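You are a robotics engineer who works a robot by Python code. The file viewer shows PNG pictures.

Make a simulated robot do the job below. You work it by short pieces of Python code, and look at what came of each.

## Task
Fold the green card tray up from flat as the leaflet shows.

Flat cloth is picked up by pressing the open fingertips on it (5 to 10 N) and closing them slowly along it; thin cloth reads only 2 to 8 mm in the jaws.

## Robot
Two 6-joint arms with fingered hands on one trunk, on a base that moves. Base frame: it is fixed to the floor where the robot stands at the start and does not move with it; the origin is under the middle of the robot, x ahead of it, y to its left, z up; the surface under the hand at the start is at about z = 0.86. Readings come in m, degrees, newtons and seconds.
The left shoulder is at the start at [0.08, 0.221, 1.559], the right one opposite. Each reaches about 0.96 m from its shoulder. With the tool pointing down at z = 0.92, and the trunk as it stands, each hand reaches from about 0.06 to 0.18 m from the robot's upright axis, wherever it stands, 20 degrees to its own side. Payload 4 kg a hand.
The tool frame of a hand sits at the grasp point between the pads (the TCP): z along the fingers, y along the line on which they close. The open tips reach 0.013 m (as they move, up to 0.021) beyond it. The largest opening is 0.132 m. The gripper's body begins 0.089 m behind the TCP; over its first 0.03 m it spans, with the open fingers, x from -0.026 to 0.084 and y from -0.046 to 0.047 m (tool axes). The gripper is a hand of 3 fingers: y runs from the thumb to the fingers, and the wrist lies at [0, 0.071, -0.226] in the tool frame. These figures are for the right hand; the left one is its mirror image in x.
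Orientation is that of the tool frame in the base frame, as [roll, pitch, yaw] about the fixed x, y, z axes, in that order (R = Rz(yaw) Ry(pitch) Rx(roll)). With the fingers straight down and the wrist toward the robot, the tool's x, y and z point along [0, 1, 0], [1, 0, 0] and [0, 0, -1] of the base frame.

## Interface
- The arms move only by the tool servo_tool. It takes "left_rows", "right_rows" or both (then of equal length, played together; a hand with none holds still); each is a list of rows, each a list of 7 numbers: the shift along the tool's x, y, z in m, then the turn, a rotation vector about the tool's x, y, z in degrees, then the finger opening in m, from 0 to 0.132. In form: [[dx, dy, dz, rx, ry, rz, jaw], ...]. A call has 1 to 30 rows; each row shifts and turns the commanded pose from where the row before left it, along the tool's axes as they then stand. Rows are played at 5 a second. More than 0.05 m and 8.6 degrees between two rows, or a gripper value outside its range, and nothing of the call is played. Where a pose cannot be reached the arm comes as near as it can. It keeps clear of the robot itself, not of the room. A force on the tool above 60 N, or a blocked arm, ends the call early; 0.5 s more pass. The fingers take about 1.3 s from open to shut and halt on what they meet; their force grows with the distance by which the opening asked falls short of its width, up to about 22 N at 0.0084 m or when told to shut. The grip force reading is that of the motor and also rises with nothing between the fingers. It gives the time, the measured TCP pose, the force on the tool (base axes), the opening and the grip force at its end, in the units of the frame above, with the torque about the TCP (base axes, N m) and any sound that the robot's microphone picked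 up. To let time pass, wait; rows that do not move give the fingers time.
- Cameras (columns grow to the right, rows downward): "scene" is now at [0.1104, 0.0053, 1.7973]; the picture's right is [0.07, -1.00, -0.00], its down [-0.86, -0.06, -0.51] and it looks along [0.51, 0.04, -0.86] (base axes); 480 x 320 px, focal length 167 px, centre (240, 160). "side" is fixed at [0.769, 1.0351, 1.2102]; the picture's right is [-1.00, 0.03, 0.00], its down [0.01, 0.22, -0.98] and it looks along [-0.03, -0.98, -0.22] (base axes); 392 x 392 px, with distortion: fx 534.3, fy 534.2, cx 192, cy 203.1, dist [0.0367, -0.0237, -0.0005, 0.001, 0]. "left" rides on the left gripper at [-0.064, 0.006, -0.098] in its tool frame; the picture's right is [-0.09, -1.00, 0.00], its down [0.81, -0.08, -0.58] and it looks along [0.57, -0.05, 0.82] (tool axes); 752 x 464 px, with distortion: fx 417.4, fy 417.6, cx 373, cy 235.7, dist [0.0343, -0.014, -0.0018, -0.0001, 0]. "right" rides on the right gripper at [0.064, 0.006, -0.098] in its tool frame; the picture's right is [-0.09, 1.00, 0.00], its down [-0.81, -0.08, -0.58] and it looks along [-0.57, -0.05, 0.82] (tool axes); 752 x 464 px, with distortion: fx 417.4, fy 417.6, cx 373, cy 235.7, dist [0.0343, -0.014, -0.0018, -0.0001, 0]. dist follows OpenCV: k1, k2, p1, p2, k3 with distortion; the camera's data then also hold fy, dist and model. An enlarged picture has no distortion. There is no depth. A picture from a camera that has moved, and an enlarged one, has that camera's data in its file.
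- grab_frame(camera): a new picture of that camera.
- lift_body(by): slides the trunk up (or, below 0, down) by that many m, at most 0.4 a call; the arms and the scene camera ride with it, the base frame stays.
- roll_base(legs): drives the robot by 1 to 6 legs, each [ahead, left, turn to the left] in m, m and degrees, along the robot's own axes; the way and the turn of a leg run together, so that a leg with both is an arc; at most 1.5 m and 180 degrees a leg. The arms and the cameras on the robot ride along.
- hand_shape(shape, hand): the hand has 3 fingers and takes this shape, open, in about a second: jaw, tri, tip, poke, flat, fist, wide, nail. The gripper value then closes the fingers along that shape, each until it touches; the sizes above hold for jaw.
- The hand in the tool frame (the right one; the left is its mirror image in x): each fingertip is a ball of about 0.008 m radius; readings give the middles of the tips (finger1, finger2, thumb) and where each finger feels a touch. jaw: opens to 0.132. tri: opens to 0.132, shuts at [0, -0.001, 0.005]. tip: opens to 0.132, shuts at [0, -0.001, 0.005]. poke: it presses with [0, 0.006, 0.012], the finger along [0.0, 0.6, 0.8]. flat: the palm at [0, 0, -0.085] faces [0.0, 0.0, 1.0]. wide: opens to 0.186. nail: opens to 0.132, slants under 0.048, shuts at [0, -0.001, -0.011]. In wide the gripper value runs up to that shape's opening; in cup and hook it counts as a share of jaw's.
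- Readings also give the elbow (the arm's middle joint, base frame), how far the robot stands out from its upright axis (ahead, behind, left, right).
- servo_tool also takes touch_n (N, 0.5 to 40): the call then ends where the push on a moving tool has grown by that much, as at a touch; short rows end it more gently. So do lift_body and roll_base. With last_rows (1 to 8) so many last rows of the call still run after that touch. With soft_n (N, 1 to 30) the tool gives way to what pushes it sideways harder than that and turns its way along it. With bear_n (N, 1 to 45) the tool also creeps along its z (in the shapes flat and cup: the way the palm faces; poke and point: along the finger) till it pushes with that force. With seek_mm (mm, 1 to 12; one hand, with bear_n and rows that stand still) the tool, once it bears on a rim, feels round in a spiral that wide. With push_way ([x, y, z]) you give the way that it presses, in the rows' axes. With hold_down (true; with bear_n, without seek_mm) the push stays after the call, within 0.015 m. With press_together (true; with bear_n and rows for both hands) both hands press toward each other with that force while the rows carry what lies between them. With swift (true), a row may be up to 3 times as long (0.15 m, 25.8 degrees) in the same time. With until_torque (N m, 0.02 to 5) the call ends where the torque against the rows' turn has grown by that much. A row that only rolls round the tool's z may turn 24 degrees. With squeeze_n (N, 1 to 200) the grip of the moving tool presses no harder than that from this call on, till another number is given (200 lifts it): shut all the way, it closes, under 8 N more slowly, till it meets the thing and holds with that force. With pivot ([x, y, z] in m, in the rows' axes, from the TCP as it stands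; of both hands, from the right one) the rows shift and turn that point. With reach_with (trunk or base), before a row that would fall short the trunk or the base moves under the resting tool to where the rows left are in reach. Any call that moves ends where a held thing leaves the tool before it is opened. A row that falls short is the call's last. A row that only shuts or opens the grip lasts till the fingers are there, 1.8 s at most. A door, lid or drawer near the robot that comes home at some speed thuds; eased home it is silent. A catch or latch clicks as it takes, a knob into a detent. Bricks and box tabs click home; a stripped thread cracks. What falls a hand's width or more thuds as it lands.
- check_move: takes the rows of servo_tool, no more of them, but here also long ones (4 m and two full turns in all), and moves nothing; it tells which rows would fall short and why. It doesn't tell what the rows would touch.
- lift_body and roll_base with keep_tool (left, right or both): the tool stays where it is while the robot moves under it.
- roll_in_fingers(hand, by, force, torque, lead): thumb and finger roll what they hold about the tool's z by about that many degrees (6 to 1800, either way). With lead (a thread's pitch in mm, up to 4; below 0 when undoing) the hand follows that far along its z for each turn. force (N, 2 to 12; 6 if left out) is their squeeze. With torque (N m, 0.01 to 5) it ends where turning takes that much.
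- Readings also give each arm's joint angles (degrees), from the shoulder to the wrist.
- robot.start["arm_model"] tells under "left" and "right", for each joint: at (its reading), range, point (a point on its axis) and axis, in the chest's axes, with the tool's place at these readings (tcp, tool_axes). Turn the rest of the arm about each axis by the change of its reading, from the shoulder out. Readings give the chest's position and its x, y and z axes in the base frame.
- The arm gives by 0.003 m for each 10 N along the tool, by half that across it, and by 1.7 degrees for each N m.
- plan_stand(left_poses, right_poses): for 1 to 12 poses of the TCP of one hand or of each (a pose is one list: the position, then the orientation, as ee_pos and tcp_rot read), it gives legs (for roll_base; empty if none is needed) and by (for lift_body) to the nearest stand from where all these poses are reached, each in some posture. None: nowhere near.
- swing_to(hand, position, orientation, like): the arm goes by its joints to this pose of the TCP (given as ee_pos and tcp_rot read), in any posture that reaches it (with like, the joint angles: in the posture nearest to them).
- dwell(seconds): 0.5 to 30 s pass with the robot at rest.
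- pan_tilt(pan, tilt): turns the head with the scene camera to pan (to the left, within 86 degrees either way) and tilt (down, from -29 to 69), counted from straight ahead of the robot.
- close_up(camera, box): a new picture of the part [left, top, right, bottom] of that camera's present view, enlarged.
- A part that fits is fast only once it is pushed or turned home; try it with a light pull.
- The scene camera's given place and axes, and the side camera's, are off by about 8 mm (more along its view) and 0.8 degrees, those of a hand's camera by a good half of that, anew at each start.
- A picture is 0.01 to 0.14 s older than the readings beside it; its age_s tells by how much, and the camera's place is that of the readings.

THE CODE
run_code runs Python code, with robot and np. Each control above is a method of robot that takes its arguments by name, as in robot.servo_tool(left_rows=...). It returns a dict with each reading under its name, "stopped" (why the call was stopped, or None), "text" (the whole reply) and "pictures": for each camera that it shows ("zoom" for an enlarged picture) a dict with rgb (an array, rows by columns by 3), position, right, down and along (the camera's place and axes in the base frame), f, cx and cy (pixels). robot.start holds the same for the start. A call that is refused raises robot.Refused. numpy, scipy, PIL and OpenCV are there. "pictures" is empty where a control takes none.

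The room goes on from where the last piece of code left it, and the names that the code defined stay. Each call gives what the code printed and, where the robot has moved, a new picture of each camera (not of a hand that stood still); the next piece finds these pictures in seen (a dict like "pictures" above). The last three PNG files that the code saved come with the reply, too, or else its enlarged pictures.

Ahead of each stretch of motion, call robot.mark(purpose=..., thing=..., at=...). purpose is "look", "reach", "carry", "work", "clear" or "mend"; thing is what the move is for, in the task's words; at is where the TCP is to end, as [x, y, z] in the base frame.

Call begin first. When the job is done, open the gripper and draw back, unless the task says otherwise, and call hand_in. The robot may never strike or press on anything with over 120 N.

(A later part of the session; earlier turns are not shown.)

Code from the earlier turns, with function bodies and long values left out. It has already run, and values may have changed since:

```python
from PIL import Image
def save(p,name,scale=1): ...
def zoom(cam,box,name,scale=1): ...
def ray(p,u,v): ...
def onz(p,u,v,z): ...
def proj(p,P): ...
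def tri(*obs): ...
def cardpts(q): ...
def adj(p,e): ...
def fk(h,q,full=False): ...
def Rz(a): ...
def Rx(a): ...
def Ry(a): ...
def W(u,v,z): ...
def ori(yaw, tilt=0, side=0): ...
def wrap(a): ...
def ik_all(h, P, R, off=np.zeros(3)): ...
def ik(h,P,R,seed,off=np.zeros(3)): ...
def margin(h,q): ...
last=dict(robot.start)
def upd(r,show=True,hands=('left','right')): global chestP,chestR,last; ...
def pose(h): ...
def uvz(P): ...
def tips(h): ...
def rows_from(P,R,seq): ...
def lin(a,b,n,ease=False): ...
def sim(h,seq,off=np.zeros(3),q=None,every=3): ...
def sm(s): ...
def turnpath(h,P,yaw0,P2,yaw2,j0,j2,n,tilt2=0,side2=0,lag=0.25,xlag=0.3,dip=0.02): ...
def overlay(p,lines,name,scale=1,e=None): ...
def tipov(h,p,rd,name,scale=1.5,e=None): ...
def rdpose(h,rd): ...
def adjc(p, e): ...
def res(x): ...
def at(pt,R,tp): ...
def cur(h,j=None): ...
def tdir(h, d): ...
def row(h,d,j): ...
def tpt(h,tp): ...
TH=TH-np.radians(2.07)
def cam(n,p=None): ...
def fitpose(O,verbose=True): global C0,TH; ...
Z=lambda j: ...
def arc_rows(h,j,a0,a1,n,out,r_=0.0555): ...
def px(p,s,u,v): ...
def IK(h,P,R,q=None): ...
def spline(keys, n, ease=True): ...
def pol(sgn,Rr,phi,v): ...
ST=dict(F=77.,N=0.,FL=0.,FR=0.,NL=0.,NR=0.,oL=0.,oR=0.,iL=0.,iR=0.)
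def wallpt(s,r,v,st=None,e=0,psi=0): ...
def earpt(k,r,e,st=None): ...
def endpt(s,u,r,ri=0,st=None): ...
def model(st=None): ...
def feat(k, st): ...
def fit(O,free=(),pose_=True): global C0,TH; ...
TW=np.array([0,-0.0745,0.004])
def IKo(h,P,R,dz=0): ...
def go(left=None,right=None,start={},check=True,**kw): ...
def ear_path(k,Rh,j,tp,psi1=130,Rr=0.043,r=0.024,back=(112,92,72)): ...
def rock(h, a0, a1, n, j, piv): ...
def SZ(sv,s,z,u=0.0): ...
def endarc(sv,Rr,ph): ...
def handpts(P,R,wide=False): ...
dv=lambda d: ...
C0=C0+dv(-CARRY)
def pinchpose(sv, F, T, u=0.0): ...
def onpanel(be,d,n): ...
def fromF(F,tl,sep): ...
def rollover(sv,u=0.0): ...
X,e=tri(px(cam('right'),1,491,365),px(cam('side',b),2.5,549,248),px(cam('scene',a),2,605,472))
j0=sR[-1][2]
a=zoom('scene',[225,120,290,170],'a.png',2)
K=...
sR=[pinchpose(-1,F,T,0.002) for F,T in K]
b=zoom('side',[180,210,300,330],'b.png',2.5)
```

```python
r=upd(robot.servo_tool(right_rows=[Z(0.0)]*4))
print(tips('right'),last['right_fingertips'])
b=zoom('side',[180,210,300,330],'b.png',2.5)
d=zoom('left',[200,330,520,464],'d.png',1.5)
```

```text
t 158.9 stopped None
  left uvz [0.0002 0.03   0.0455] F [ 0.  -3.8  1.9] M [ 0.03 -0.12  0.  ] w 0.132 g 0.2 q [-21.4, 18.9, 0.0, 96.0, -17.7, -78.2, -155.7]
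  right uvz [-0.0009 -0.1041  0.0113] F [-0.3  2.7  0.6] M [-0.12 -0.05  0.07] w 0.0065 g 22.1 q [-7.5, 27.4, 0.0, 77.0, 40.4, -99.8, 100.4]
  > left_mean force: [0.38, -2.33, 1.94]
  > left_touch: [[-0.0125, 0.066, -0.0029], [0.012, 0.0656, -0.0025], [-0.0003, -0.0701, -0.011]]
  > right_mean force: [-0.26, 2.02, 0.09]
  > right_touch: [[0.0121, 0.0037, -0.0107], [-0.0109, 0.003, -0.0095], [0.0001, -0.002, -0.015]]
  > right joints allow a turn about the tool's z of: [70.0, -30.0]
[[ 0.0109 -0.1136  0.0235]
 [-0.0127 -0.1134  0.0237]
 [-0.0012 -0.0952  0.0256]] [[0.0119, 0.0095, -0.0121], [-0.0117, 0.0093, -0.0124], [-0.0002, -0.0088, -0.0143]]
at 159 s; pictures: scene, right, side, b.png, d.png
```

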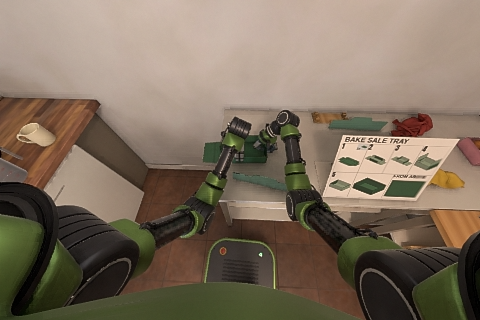

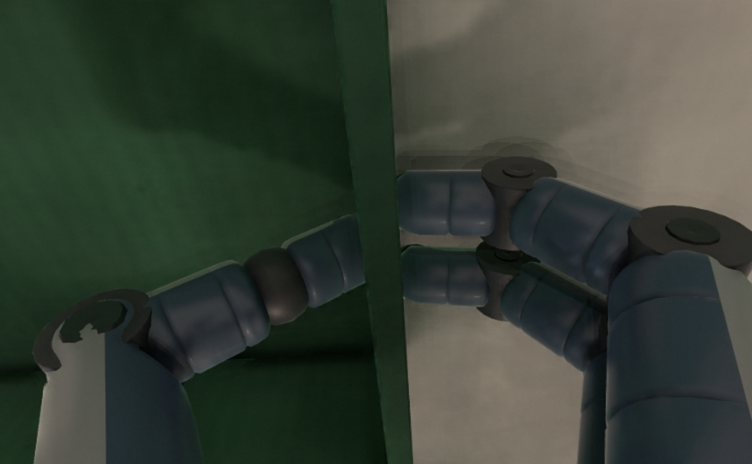

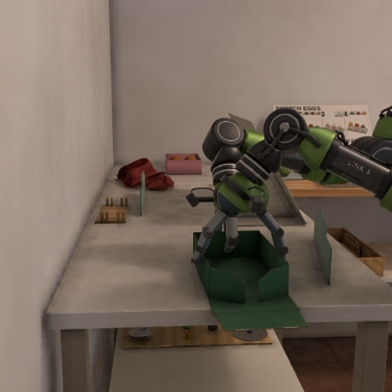

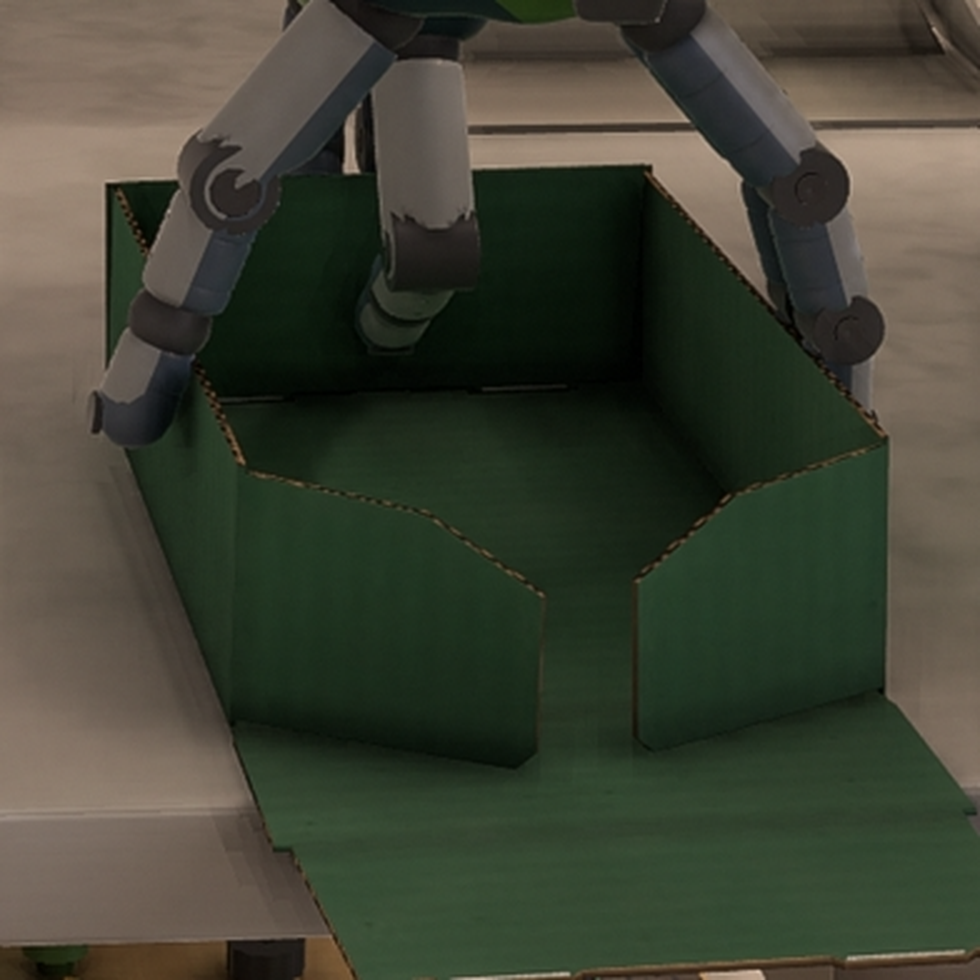

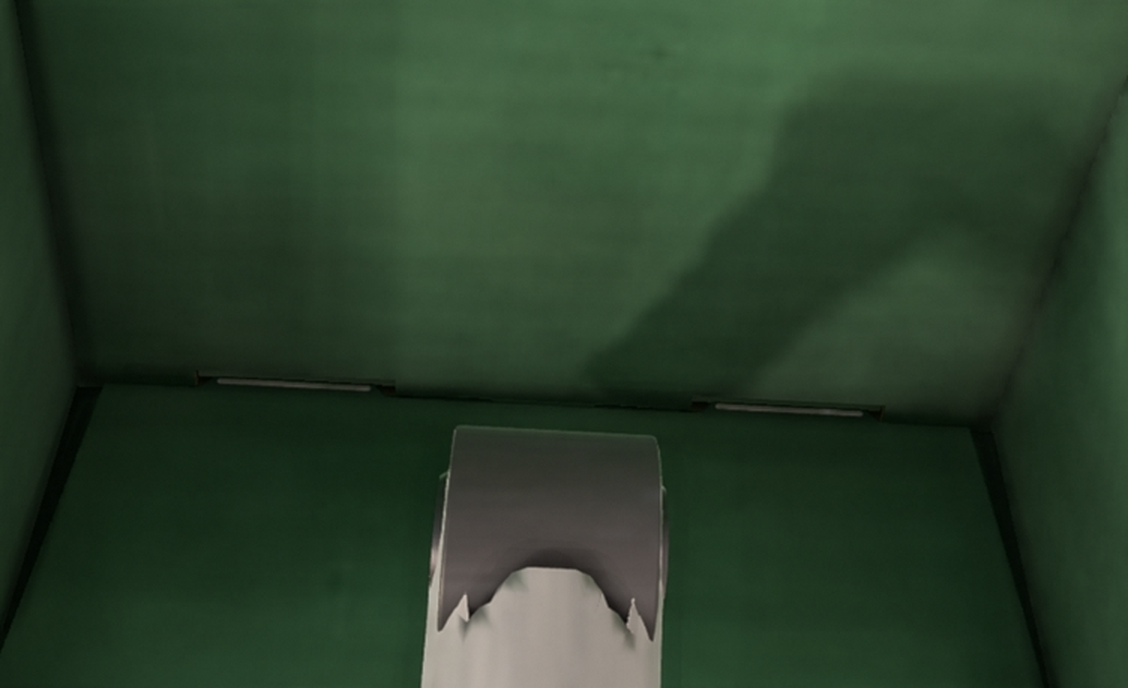

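```python
r=upd(robot.servo_tool(right_rows=[row('right',(0,0,-0.0012),0.0)]*4+[Z(0.0)]*2))
print(r['text'][-600:])
print(tips('right'))
b=zoom('side',[180,210,300,330],'b.png',2.5)
d=zoom('left',[200,330,520,464],'d.png',1.5)
```

```text
t 160.2 stopped None
  left uvz [0.     0.0301 0.0452] F [ 1.5 -3.  -0.4] M [ 0.   -0.21  0.13] w 0.132 g 0.3 q [-21.4, 18.9, 0.0, 95.9, -17.9, -78.0, -155.5]
  right uvz [ 0.0006 -0.1042  0.0105] F [-2.7  3.6  8. ] M [-0.16 -0.05 -0.03] w 0.0065 g 22.1 q [-7.4, 27.6, 0.0, 76.4, 40.4, -99.5, 100.0]
  > left_mean force: [1.28, -3.29, 0.18]
  > left_touch: [[-0.0124, 0.0661, -0.0032], [0.0117, 0.0663, -0.0028], [0.0002, -0.0703, -0.0108]]
  > right_mean force: [-3.41, 3.27, 7.31]
  > right_touch: [[0.012, 0.0041, -0.0094], [-0.0108, 0.0026, -0.0098], [0.0004, -0.0034, -0.015]]
  > right joints allow a turn about the tool's z of: [70.0, -30.0]
, [-0.0117, 0.0093, -0.0124], [-0.0002, -0.0088, -0.0143]]
right_touch: [[0.012, 0.0041, -0.0094], [-0.0108, 0.0026, -0.0098], [0.0004, -0.0034, -0.015]]
right_joint angles: [-7.4, 27.6, 0.0, 76.4, 40.4, -99.5, 100.0]
right_elbow: [0.3453, -0.124, 1.052]
right joints allow a turn about the tool's z of: [70.0, -30.0]
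trunk travel left (down, up): [-0.618, 0.222]
robot x, y, heading: [0.061, 0.0738, -0.2]
stands out: [0.709, 0.29, 0.314, 0.301]
chest position: [0.0627, 0.0709, 1.3665]
chest axes: [[1.0, -0.0004, -0.0019], [0.0004, 1.0, 0.0001], [0.0019, -0.0001, 1.0]]
head pan, tilt: [4.2, 58.8]
[[ 0.012  -0.1131  0.0245]
 [-0.0112 -0.1135  0.0229]
 [ 0.0003 -0.0954  0.0248]]
at 160 s; pictures: scene, side, b.png, d.png
```

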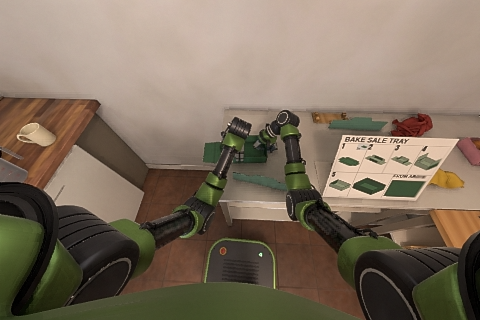

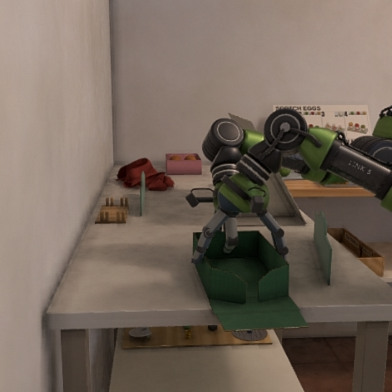

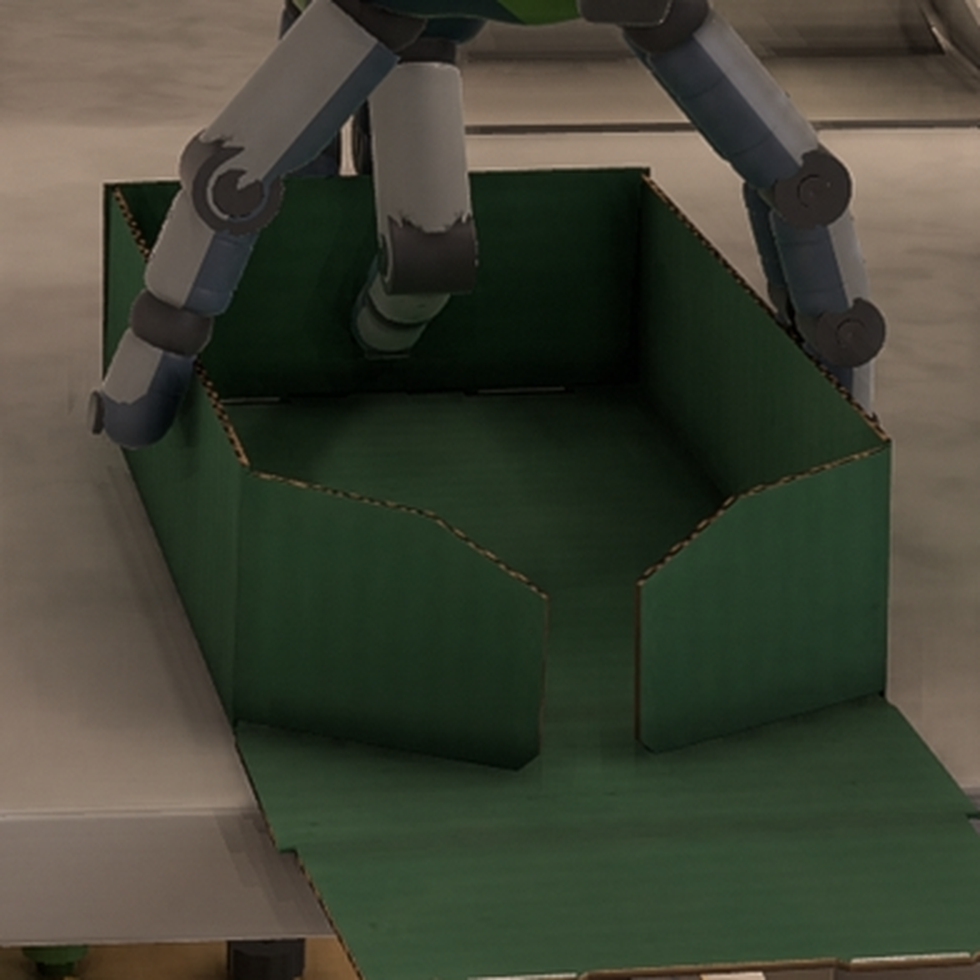

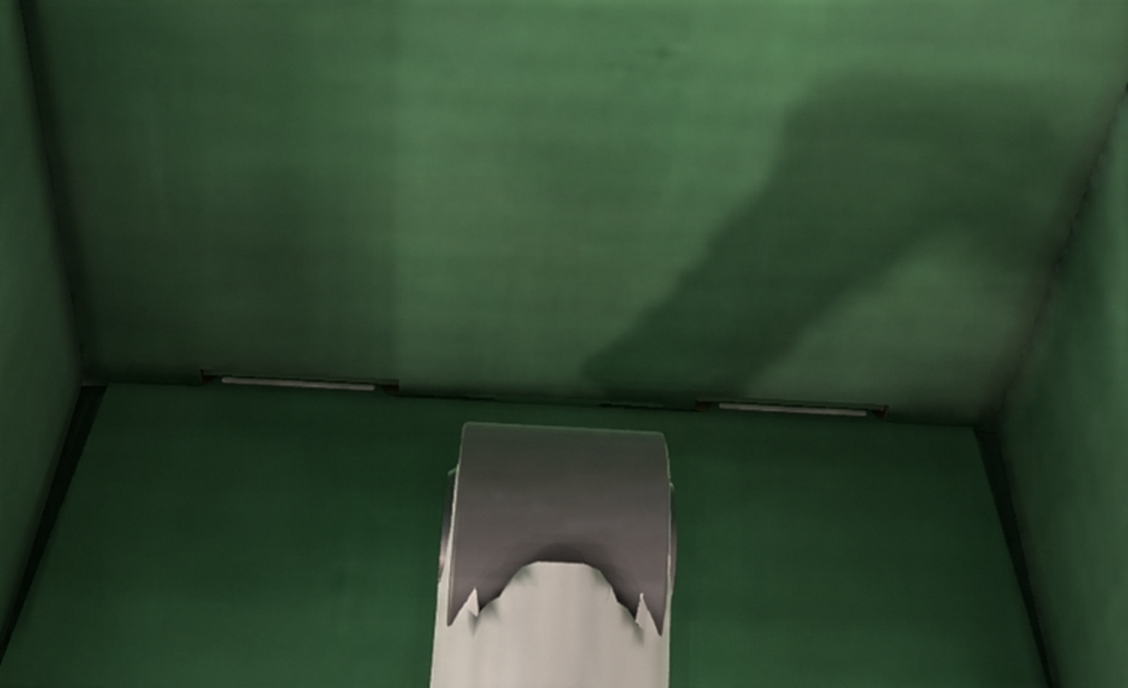

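```python
def bright(p,name,scale=1,g=2.2):
    im=np.clip((p['rgb']/255.)**0.75*g*255*0.8,0,255).astype(np.uint8)
    Image.fromarray(im).resize((int(im.shape[1]*scale),int(im.shape[0]*scale)),Image.LANCZOS).save(name)
d=robot.close_up(camera='left',box=[215,350,340,427])['pictures']['zoom']; bright(d,'d.png',1.6)
e=robot.close_up(camera='side',box=[200,222,265,287])['pictures']['zoom']; bright(e,'e.png',2.8)
f=robot.close_up(camera='right',box=[300,330,480,464])['pictures']['zoom']; bright(f,'f.png',1.3)
```

```text
at 160 s; pictures: d.png, e.png, f.png
```

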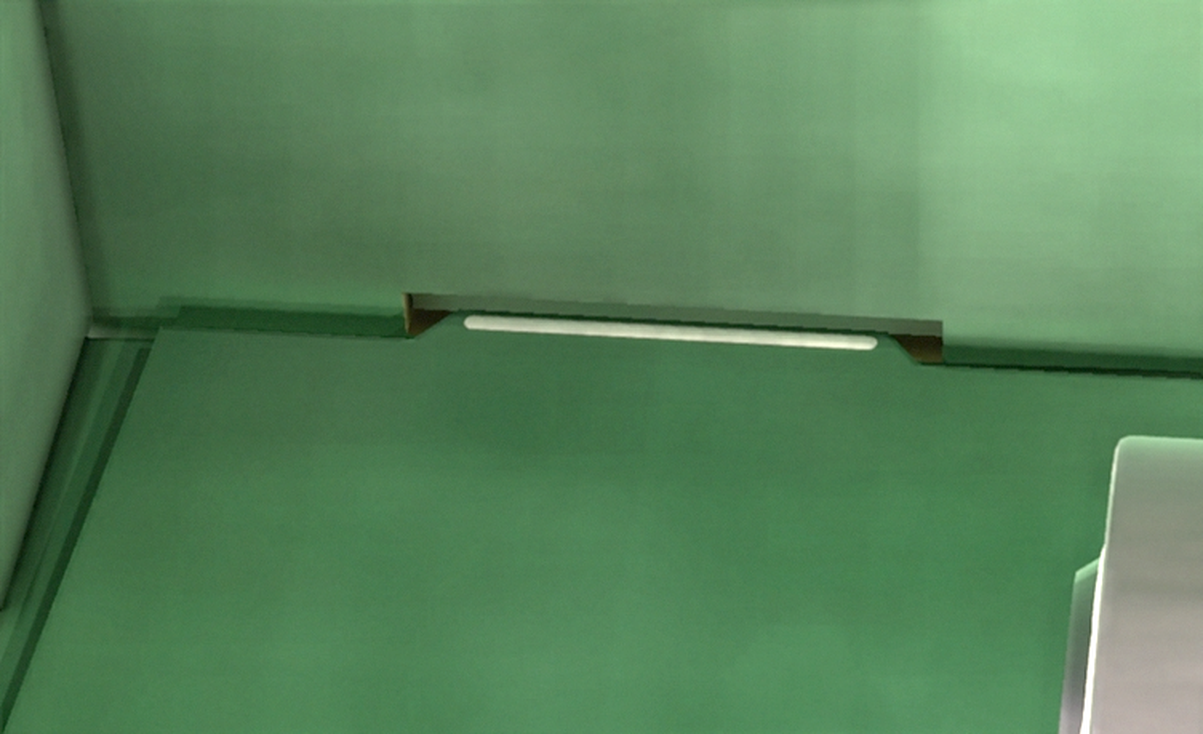

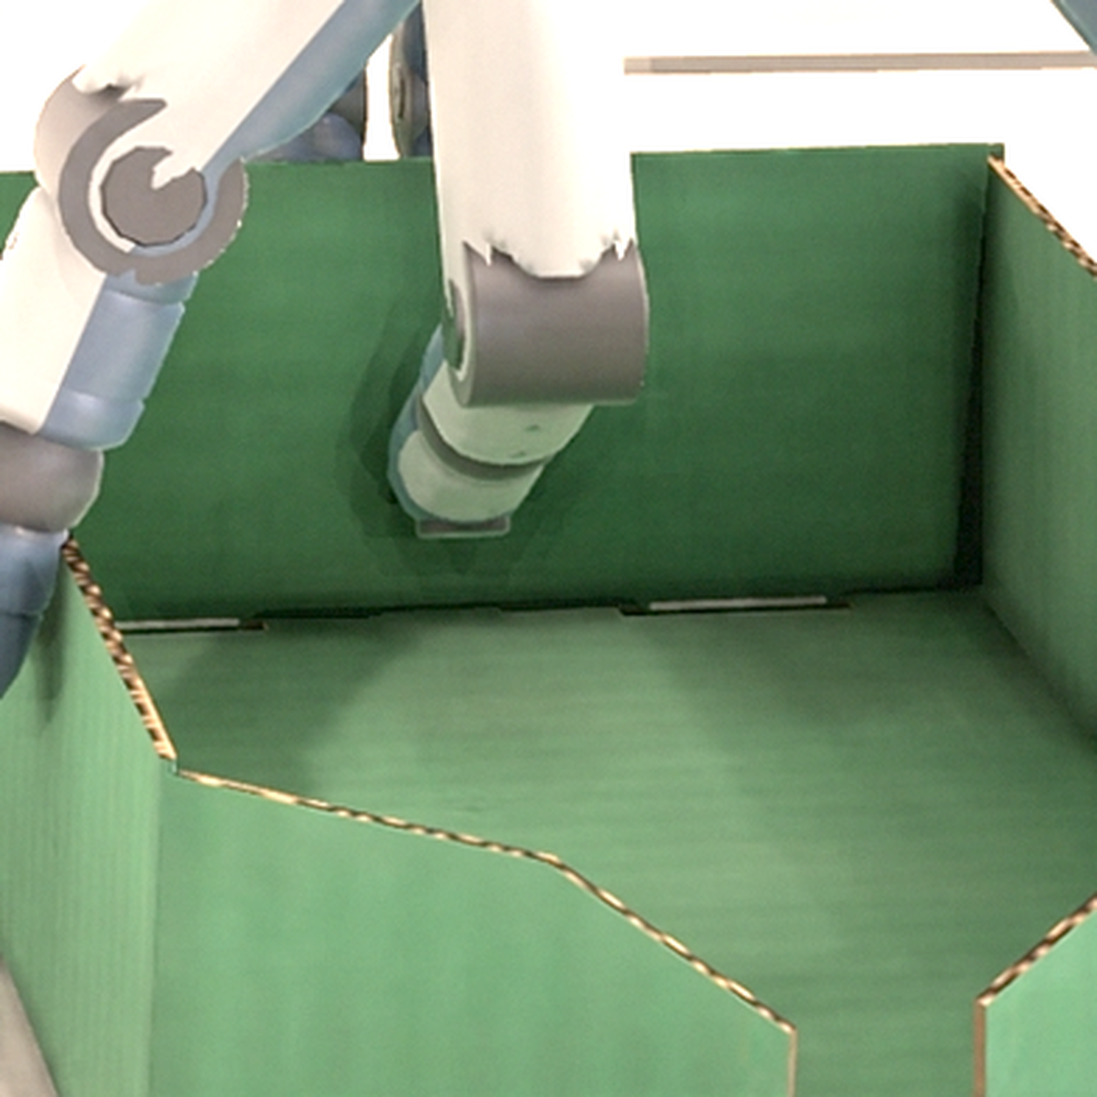

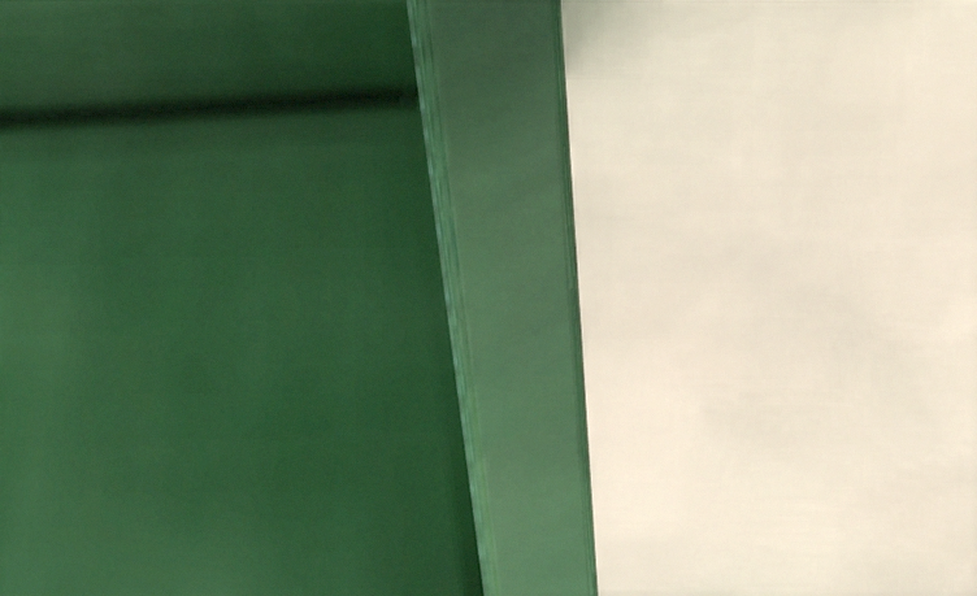

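```python
r=upd(robot.servo_tool(right_rows=[row('right',(0,0.0005,0.001),0.008),row('right',(0,0.0005,0.002),0.016),row('right',(0,0,0.002),0.022),Z(0.022)]))
print(tips('right'))
d=robot.close_up(camera='left',box=[215,350,340,427])['pictures']['zoom']; bright(d,'d.png',1.6)
e=robot.close_up(camera='side',box=[200,222,265,287])['pictures']['zoom']; bright(e,'e.png',2.8)
```

```text
t 161.5 stopped None
  left uvz [0.0007 0.031  0.0474] F [ 0.7 -0.5  0.4] M [ 0.03 -0.13  0.03] w 0.132 g 0.7 q [-21.3, 18.8, 0.0, 96.1, -17.6, -78.1, -155.8]
  right uvz [-0.0001 -0.1031  0.0113] F [ 0.4  0.4 -0.5] M [ 0.03 -0.03  0.01] w 0.0256 g 0.1 q [-7.5, 27.4, 0.0, 77.1, 40.6, -99.8, 100.5]
  > left_touch: [[-0.0118, 0.0663, -0.0028], [0.0113, 0.0663, -0.0027], [0.0004, -0.0705, -0.0108]]
  > right_touch: [-, -, [-0.0008, -0.0163, -0.0083]]
  > right joints allow a turn about the tool's z of: [70.0, -30.0]
[[ 0.0124 -0.1221  0.0222]
 [-0.0126 -0.1223  0.022 ]
 [-0.0006 -0.0792  0.0229]]
at 162 s; pictures: scene, right, side, d.png, e.png
```

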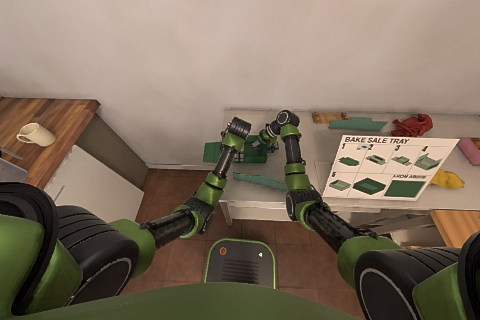

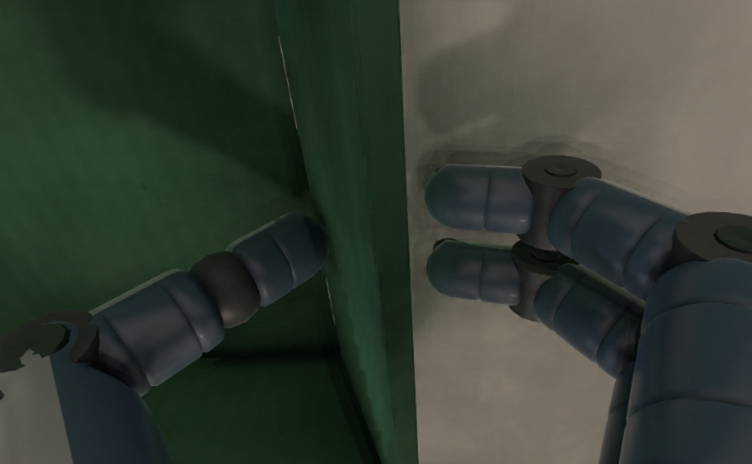

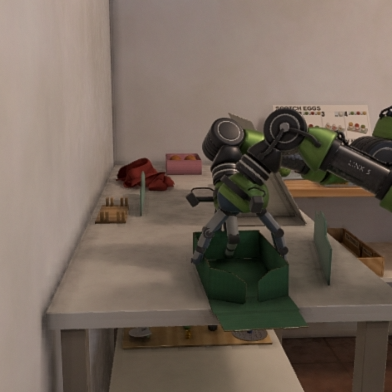

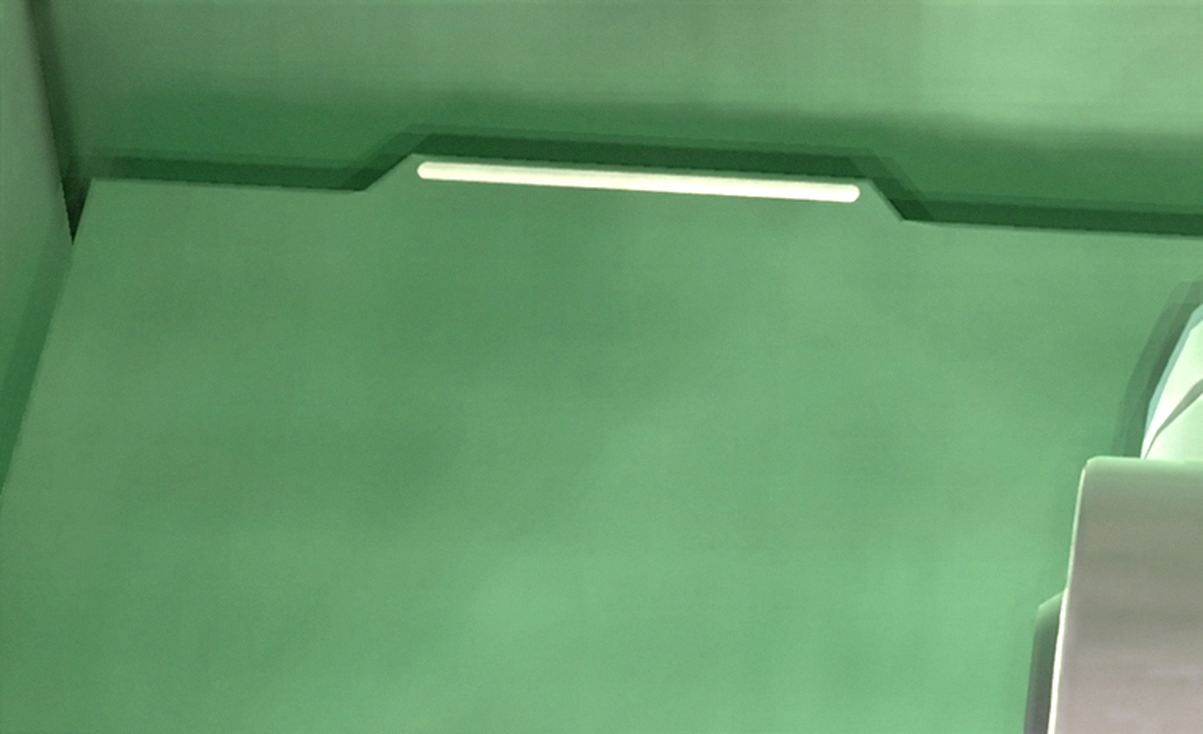

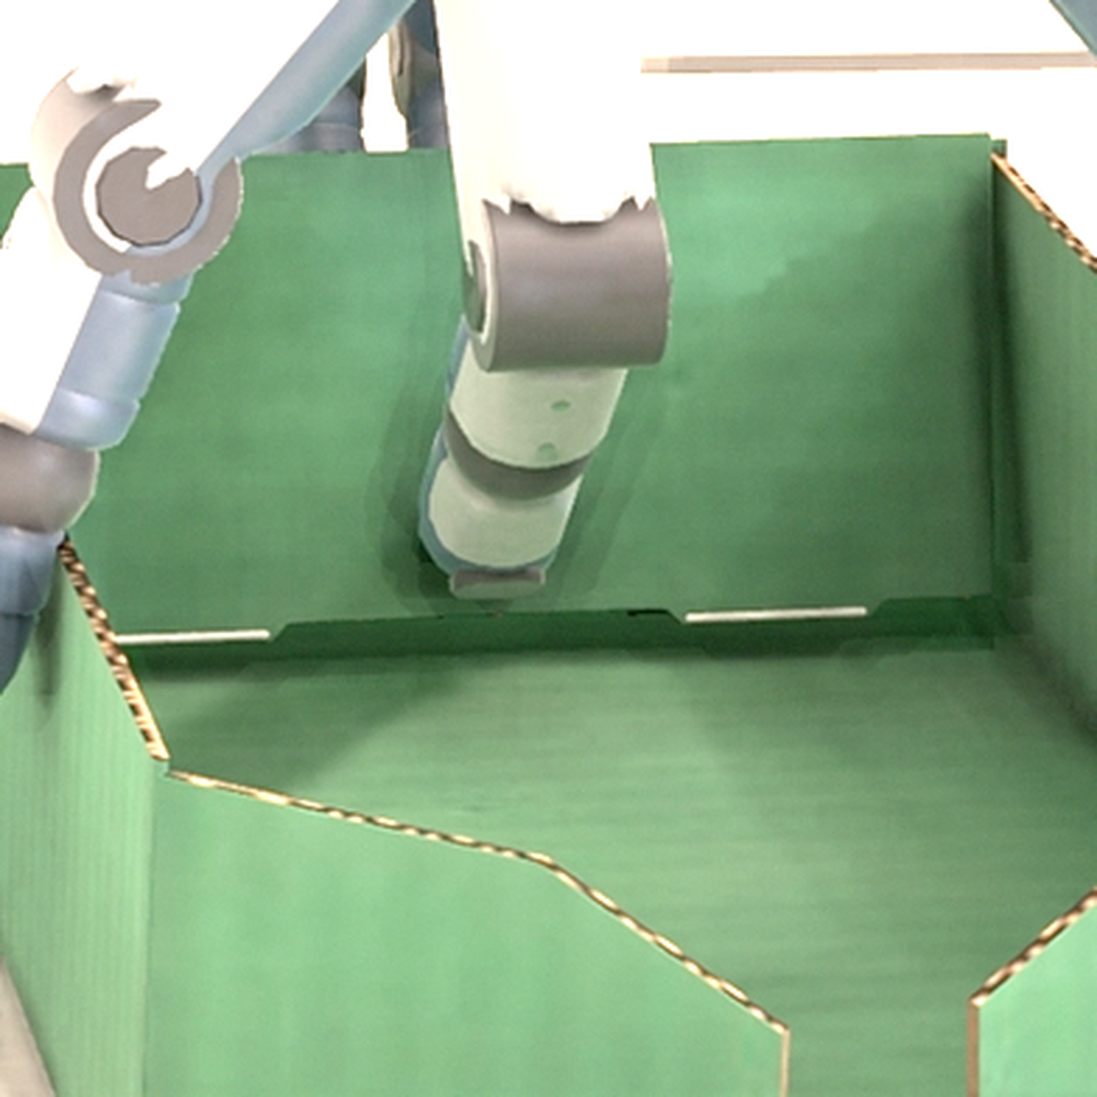

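```python
K=[((0.017,0.0205),(-0.020,0.0255)),((0.015,0.0195),(-0.015,0.0265)),((0.013,0.0185),(-0.012,0.027)),((0.0115,0.0185),(-0.0105,0.0268))]
sR=[pinchpose(-1,F,T,u_) for (F,T),u_ in zip(K,(0.004,0.008,0.011,0.012))]
sR=[(p,R_,j) for (p,R_,_),j in zip(sR,(0.018,0.01,0.0,0.0))]
robot.mark(purpose='mend',thing='right inner wall of the tray',at=sR[-1][0].tolist())
r=go(right=sR+[sR[-1]]*2); cmdR=sR[-1]
if last['right_finger_force']<18: upd(robot.servo_tool(right_rows=[Z(0.0)]))
print(tips('right'))
d=robot.close_up(camera='left',box=[215,350,340,427])['pictures']['zoom']; bright(d,'d.png',1.6)
Pst=W(0,0.12,0.105); Rst=ori(181)
q1=ik('left',Pst,Rst,last['left_joint angles']); print(q1,margin('left',q1))
Pup=W(-0.02,0.125,0.105); Rup=ori(90)
q0=ik('left',Pup,Rup,[3,26,0,94,43,-111,111]); print(q0,margin('left',q0))
Hs=np.array([handpts(*fk('left',q0+(q1-q0)*s)) for s in np.linspace(0,1,21)]).reshape(-1,3); print(Hs.min(0),Hs.max(0))
Rpr=ori(90,-8); print(ik('left',at((-0.04,-0.1015,0.069),Rpr,TW),Rpr,q0))
```

```text
t 163.2 stopped None
  left uvz [0.0012 0.0312 0.0478] F [2.7 0.1 0.8] M [ 0.01 -0.12  0.35] w 0.1321 g 0.0 q [-21.3, 19.0, 0.0, 95.9, -18.0, -78.2, -155.2]
  right uvz [ 0.0128 -0.1005  0.0128] F [-4.8 -1.6  3.1] M [-0.19 -0.09  0.03] w 0.011 g 22.1 q [-0.7, 29.4, 0.0, 68.3, 59.1, -98.1, 93.7]
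  > left_mean force: [3.5, 0.62, 1.14]
  > left_touch: [[-0.0119, 0.0663, -0.0032], [0.011, 0.0662, -0.0021], [0.0006, -0.0713, -0.0119]]
  > right_mean force: [-3.92, -1.45, 2.98]
  > right_touch: [[0.0078, 0.0032, -0.0058], [-0.0145, 0.0042, -0.0064], [-0.0003, -0.0068, -0.0171]]
  > right joints allow a turn about the tool's z of: [70.0, -30.0]
[[ 0.0255 -0.1137  0.0225]
 [ 0.0011 -0.1141  0.0226]
 [ 0.0118 -0.0947  0.0312]]
[ -10.9608   18.8103    0.      106.6577  -11.2698  -86.974  -165.6198] 6.380182982788114
[  -0.6268   23.4338    0.       99.4294   43.1573 -110.8876  116.7986] 4.112401914401076
[-0.0832 -0.0541  0.087 ] [0.1624 0.21   0.2636]
[ -21.3581   27.4295    0.       90.4024   28.7214 -100.558   126.8751]
at 163 s; pictures: scene, right, side, d.png
```

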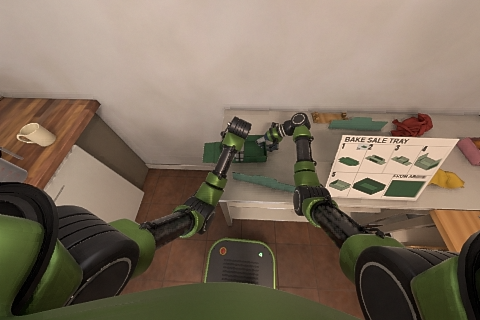

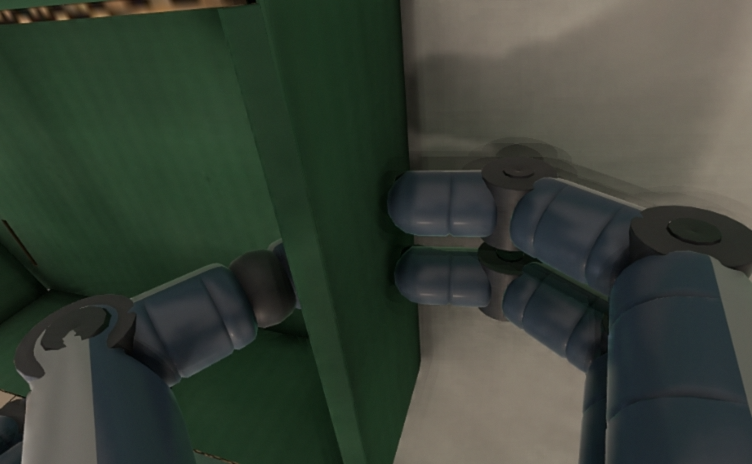

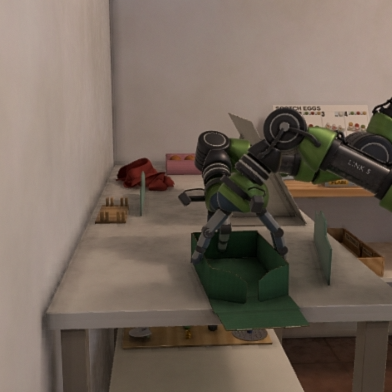

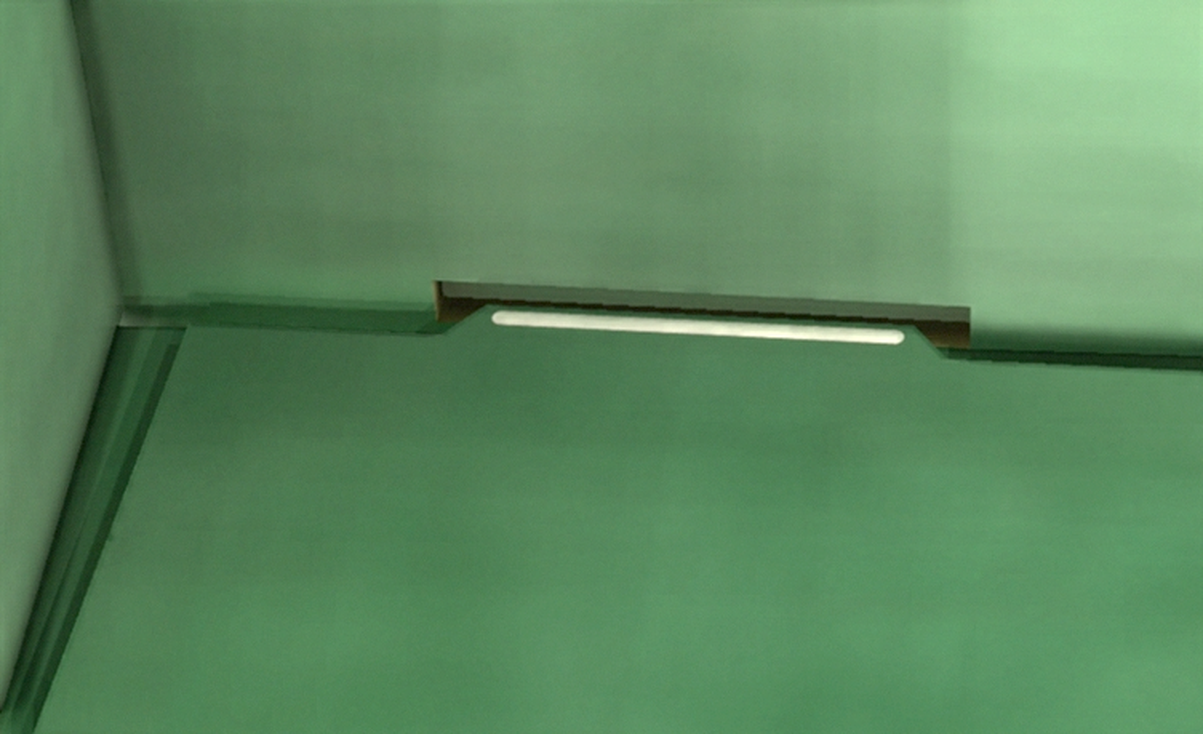

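```python
PR,RR=pose('right'); piv=PR+RR@np.array([0,0,-0.012])
sR=[]
for i in range(1,9):
    s=sm(i/5); R_=RR@Rx(-14*s); sR.append((piv-R_@np.array([0,0,-0.012])+(W(-0.001*s,0,0)-W(0,0,0)),R_,0.0))
cL=cur('left',0.15)
sL=[(cL[0],cL[1],0.165),(cL[0]+[0,0,0.002],cL[1],0.18)]+spline([(cL[0]+[0,0,0.002],cL[1],0.186),(W(0,0.04,0.08),ori(180),0.186),(W(0,0.07,0.1),ori(180.5),0.175),(Pst,Rst,0.14)],6)
robot.mark(purpose='clear',thing='long walls of the tray',at=Pst.tolist())
go(left=sL,right=sR)
print(tips('right'),tips('left'))
b=zoom('side',[170,200,320,350],'b.png',2.5)
```

```text
t 165.4 stopped None
  left uvz [-0.0011  0.1192  0.1042] F [ 0.4 -0.4  0. ] M [-0.02  0.03 -0.01] w 0.1417 g 0.1 q [-11.1, 18.0, 0.0, 108.0, -11.0, -87.3, -166.0]
  right uvz [ 0.0115 -0.1043  0.0119] F [0.  0.8 3.2] M [ 0.   -0.02  0.  ] w 0.0072 g 21.7 q [-5.4, 29.4, 0.0, 72.9, 45.4, -98.8, 98.5]
  > right_touch: [[0.0119, 0.0021, -0.0134], [-0.0113, 0.0014, -0.0128], [0.0003, -0.0045, -0.0163]]
  > left joints allow a turn about the tool's z of: [0.0, -70.0]
  > right joints allow a turn about the tool's z of: [70.0, -30.0]
[[ 0.0229 -0.1134  0.0232]
 [-0.0006 -0.1128  0.0229]
 [ 0.0121 -0.0957  0.0286]] [[-0.0793  0.1311  0.1028]
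 [-0.0786  0.1072  0.1006]
 [ 0.0786  0.12    0.1017]]
at 165 s; pictures: scene, right, left, side, b.png
```

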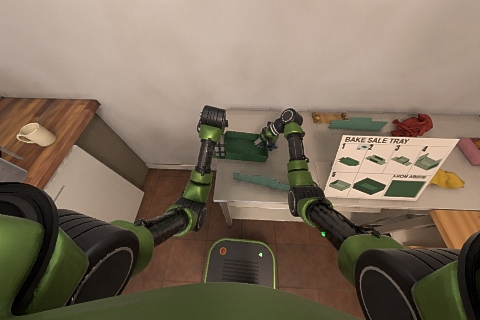

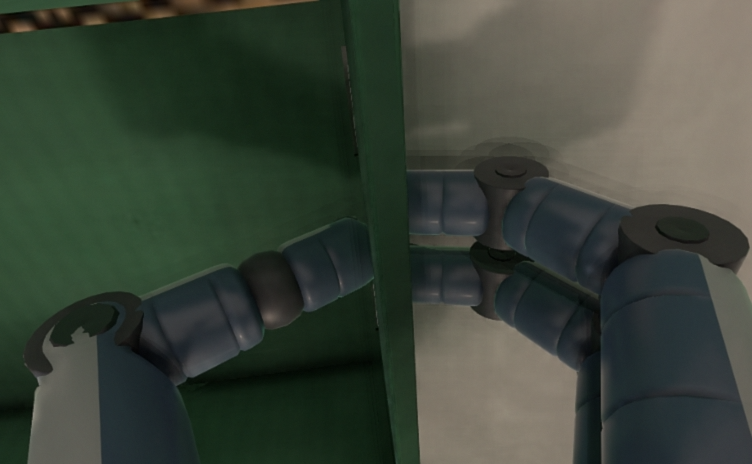

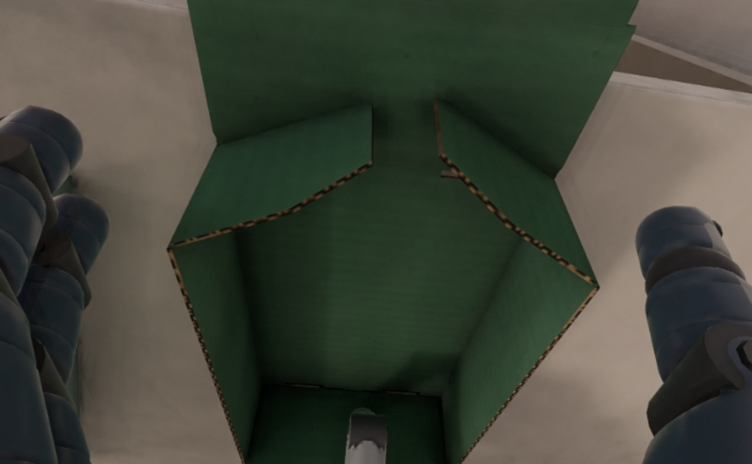

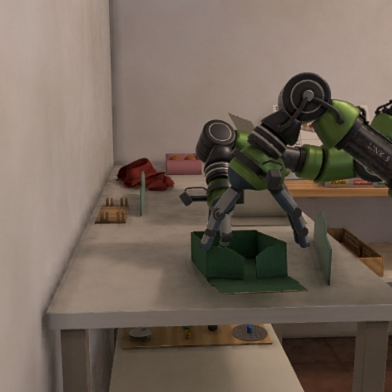

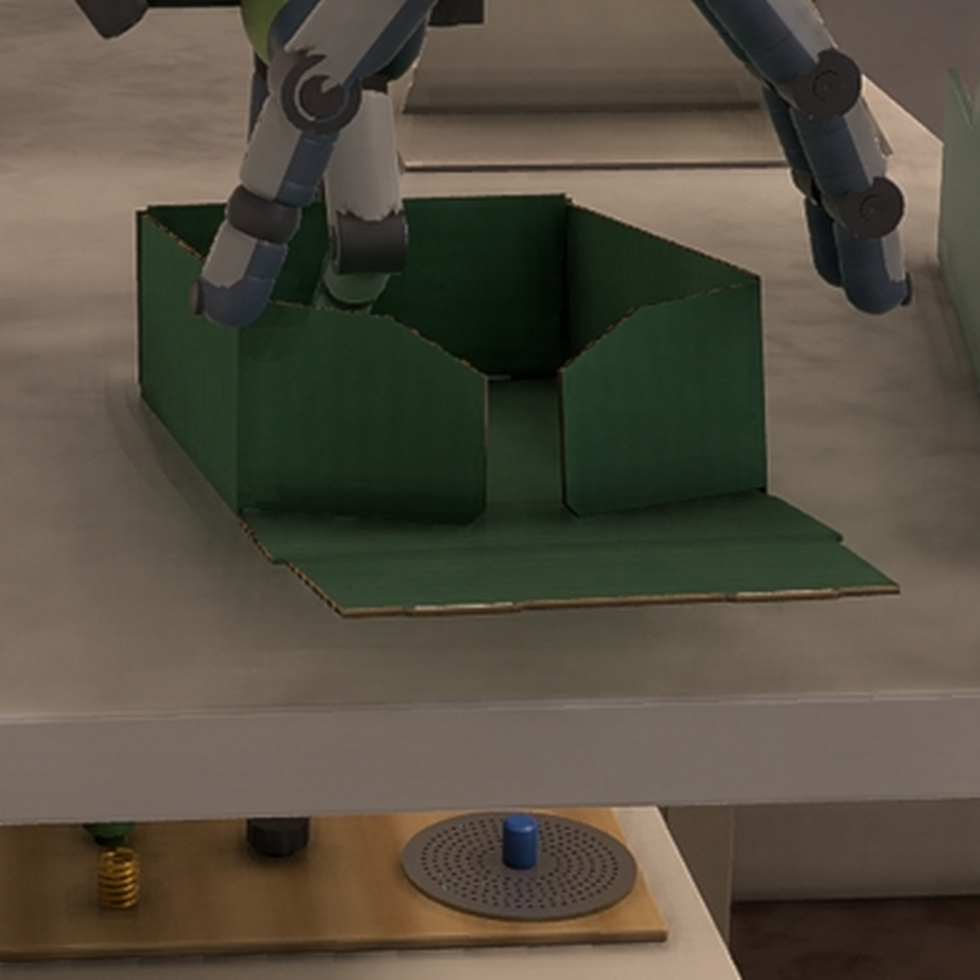

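```python
print(ST, C0, TH)
print({k:v for k,v in last.items() if k not in('pictures','text')})
for c in ('scene','side','left','right'):
    r=robot.grab_frame(camera=c)
    seen[c]=r['pictures'][c]
from PIL import Image
Image.fromarray(seen['side']['rgb']).resize((980,980),Image.LANCZOS).save('a_side.png')
Image.fromarray(seen['right']['rgb']).save('a_right.png')
Image.fromarray(seen['left']['rgb']).save('a_left.png')
```

```text
{'F': np.float64(92.10270473579487), 'N': np.float64(92.95334931557132), 'FL': np.float64(69.40691129457352), 'FR': 92, 'NL': np.float64(70.13084671459875), 'NR': 92, 'oL': np.float64(-0.11331006898826716), 'oR': np.float64(84.2580654047124), 'iL': 0.0, 'iR': np.float64(23.334326428523667)} [0.668  0.0943 0.    ] 0.09981108638594832
{'stopped': None, 'time_s': 165.4, 'left_ee_pos': [0.655, 0.2128, 0.9642], 'left_tcp_rot': [179.9, -0.2, -83.8], 'left_contact_force': [0.4, -0.4, 0.0], 'left_moment': [-0.02, 0.03, -0.01], 'left_width': 0.1417, 'left_finger_force': 0.1, 'left_shape': 'wide', 'left_fingertips': [[-0.0125, 0.0781, 0.0015], [0.0114, 0.0776, 0.0038], [-0.0001, -0.0797, 0.0024]], 'left_joint angles': [-11.1, 18.0, 0.0, 108.0, -11.0, -87.3, -166.0], 'left_elbow': [0.2887, 0.2652, 1.0203], 'right_ee_pos': [0.6898, -0.0084, 0.8719], 'right_tcp_rot': [-175.2, 0.0, 5.7], 'right_contact_force': [0.0, 0.8, 3.2], 'right_moment': [0.0, -0.02, 0.0], 'right_width': 0.0072, 'right_finger_force': 21.7, 'right_shape': 'nail', 'right_fingertips': [[0.0114, 0.0081, -0.012], [-0.0121, 0.0075, -0.0117], [0.0006, -0.01, -0.0159]], 'right_joint angles': [-5.4, 29.4, 0.0, 72.9, 45.4, -98.8, 98.5], 'right_elbow': [0.355, -0.1298, 1.0589], 'trunk travel left (down, up)': [-0.618, 0.222], 'robot x, y, heading': [0.061, 0.0738, -0.2], 'stands out': [0.722, 0.29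, 0.305, 0.299], 'chest position': [0.0629, 0.0717, 1.3646], 'chest axes': [[1.0, -0.0004, -0.0027], [0.0004, 1.0, 0.0], [0.0027, 0.0, 1.0]], 'head pan, tilt': [4.2, 58.8], 'arm_model': {'left': {'at': [-0.25, 53.14, 0.0, 17.29, 0.17, -110.25, 0.26], 'range': [[-107.0, 107.0], [-66.0, 124.0], [0.0, 0.0], [2.0, 147.0], [-164.0, 164.0], [-115.0, 115.0], [-172.0, 172.0]], 'point': [[0.0734, 0.2209, 0.104], [0.0738, 0.2209, 0.0004], [0.1641, 0.2205, -0.0667], [0.3974, 0.2195, -0.1929], [0.488, 0.2191, -0.265], [0.7075, 0.2181, -0.342], [0.6629, 0.2181, -0.396]], 'axis': [[-0.004, 0.0001, 1.0], [-0.0045, -1.0, 0.0], [0.0, 0.0, 0.0], [-0.0045, -1.0, 0.0], [-0.9435, 0.0042, 0.3313], [-0.0035, -1.0, 0.0028], [0.6374, 0.0, 0.7705]], 'slides': [False, False, False, False, False, False, False], 'tcp': [0.6384, 0.2181, -0.5681], 'tool_axes': [[0.0, 1.0, 0.0], [1.0, 0.0, 0.007], [0.007, 0.0, -1.0]]}, 'right': {'at': [1.87, 47.2, 0.0, 29.08, -1.33, -116.13, -2.02], 'range': [[-107.0, 107.0], [-66.0, 124.0], [0.0, 0.0], [2.0, 147.0], [-164.0, 164.0], [-115.0, 115.0], [-172.0, 172.0]], 'point': [[0.0734, -0.2207, 0.1041], [0.0738, -0.2207, 0.0005], [0.1566, -0.2234, -0.0757], [0.3755, -0.2306, -0.2253], [0.473, -0.2338, -0.2877], [0.699, -0.2411, -0.342], [0.6544, -0.2411, -0.3959]], 'axis': [[0.004, -0.0001, -1.0], [-0.0326, -0.9995, -0.0001], [0.0, 0.0, 0.0], [-0.0326, -0.9995, -0.0001], [0.9719, -0.0317, -0.2332], [-0.0272, -0.9994, 0.0225], [-0.6379, 0.0, -0.7701]], 'slides': [False, False, False, False, False, False, False], 'tcp': [0.6298, -0.2411, -0.568], 'tool_axes': [[0.0, 1.0, 0.0], [1.0, 0.0, 0.0064], [0.0064, 0.0, -1.0]]}}, "left joints allow a turn about the tool's z of": [0.0, -70.0], "right joints allow a turn about the tool's z of": [70.0, -30.0], 'left_mean force': [3.5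, 0.62, 1.14], 'left_still pressing with': 16, 'left_touch': [[-0.0119, 0.0663, -0.0032], [0.011, 0.0662, -0.0021], [0.0006, -0.0713, -0.0119]], 'right_mean force': [-3.92, -1.45, 2.98], 'right_touch': [[0.0119, 0.0021, -0.0134], [-0.0113, 0.0014, -0.0128], [0.0003, -0.0045, -0.0163]], 'stopped in row 4 (left hand)': 'the held thing left the tool; the commanded pose is now the measured one', 'right_still pressing with': 18, 'left hand out of reach, approached as far as the arm can': 'row 12 (row 12: joint 5 at its end (1 is at the shoulder); short by 0.011 m and 6.0 degrees)', 'stopped in row 10 (right hand)': 'the held thing left the tool; the commanded pose is now the measured one'}
at 165 s; pictures: a_side.png, a_right.png, a_left.png
```

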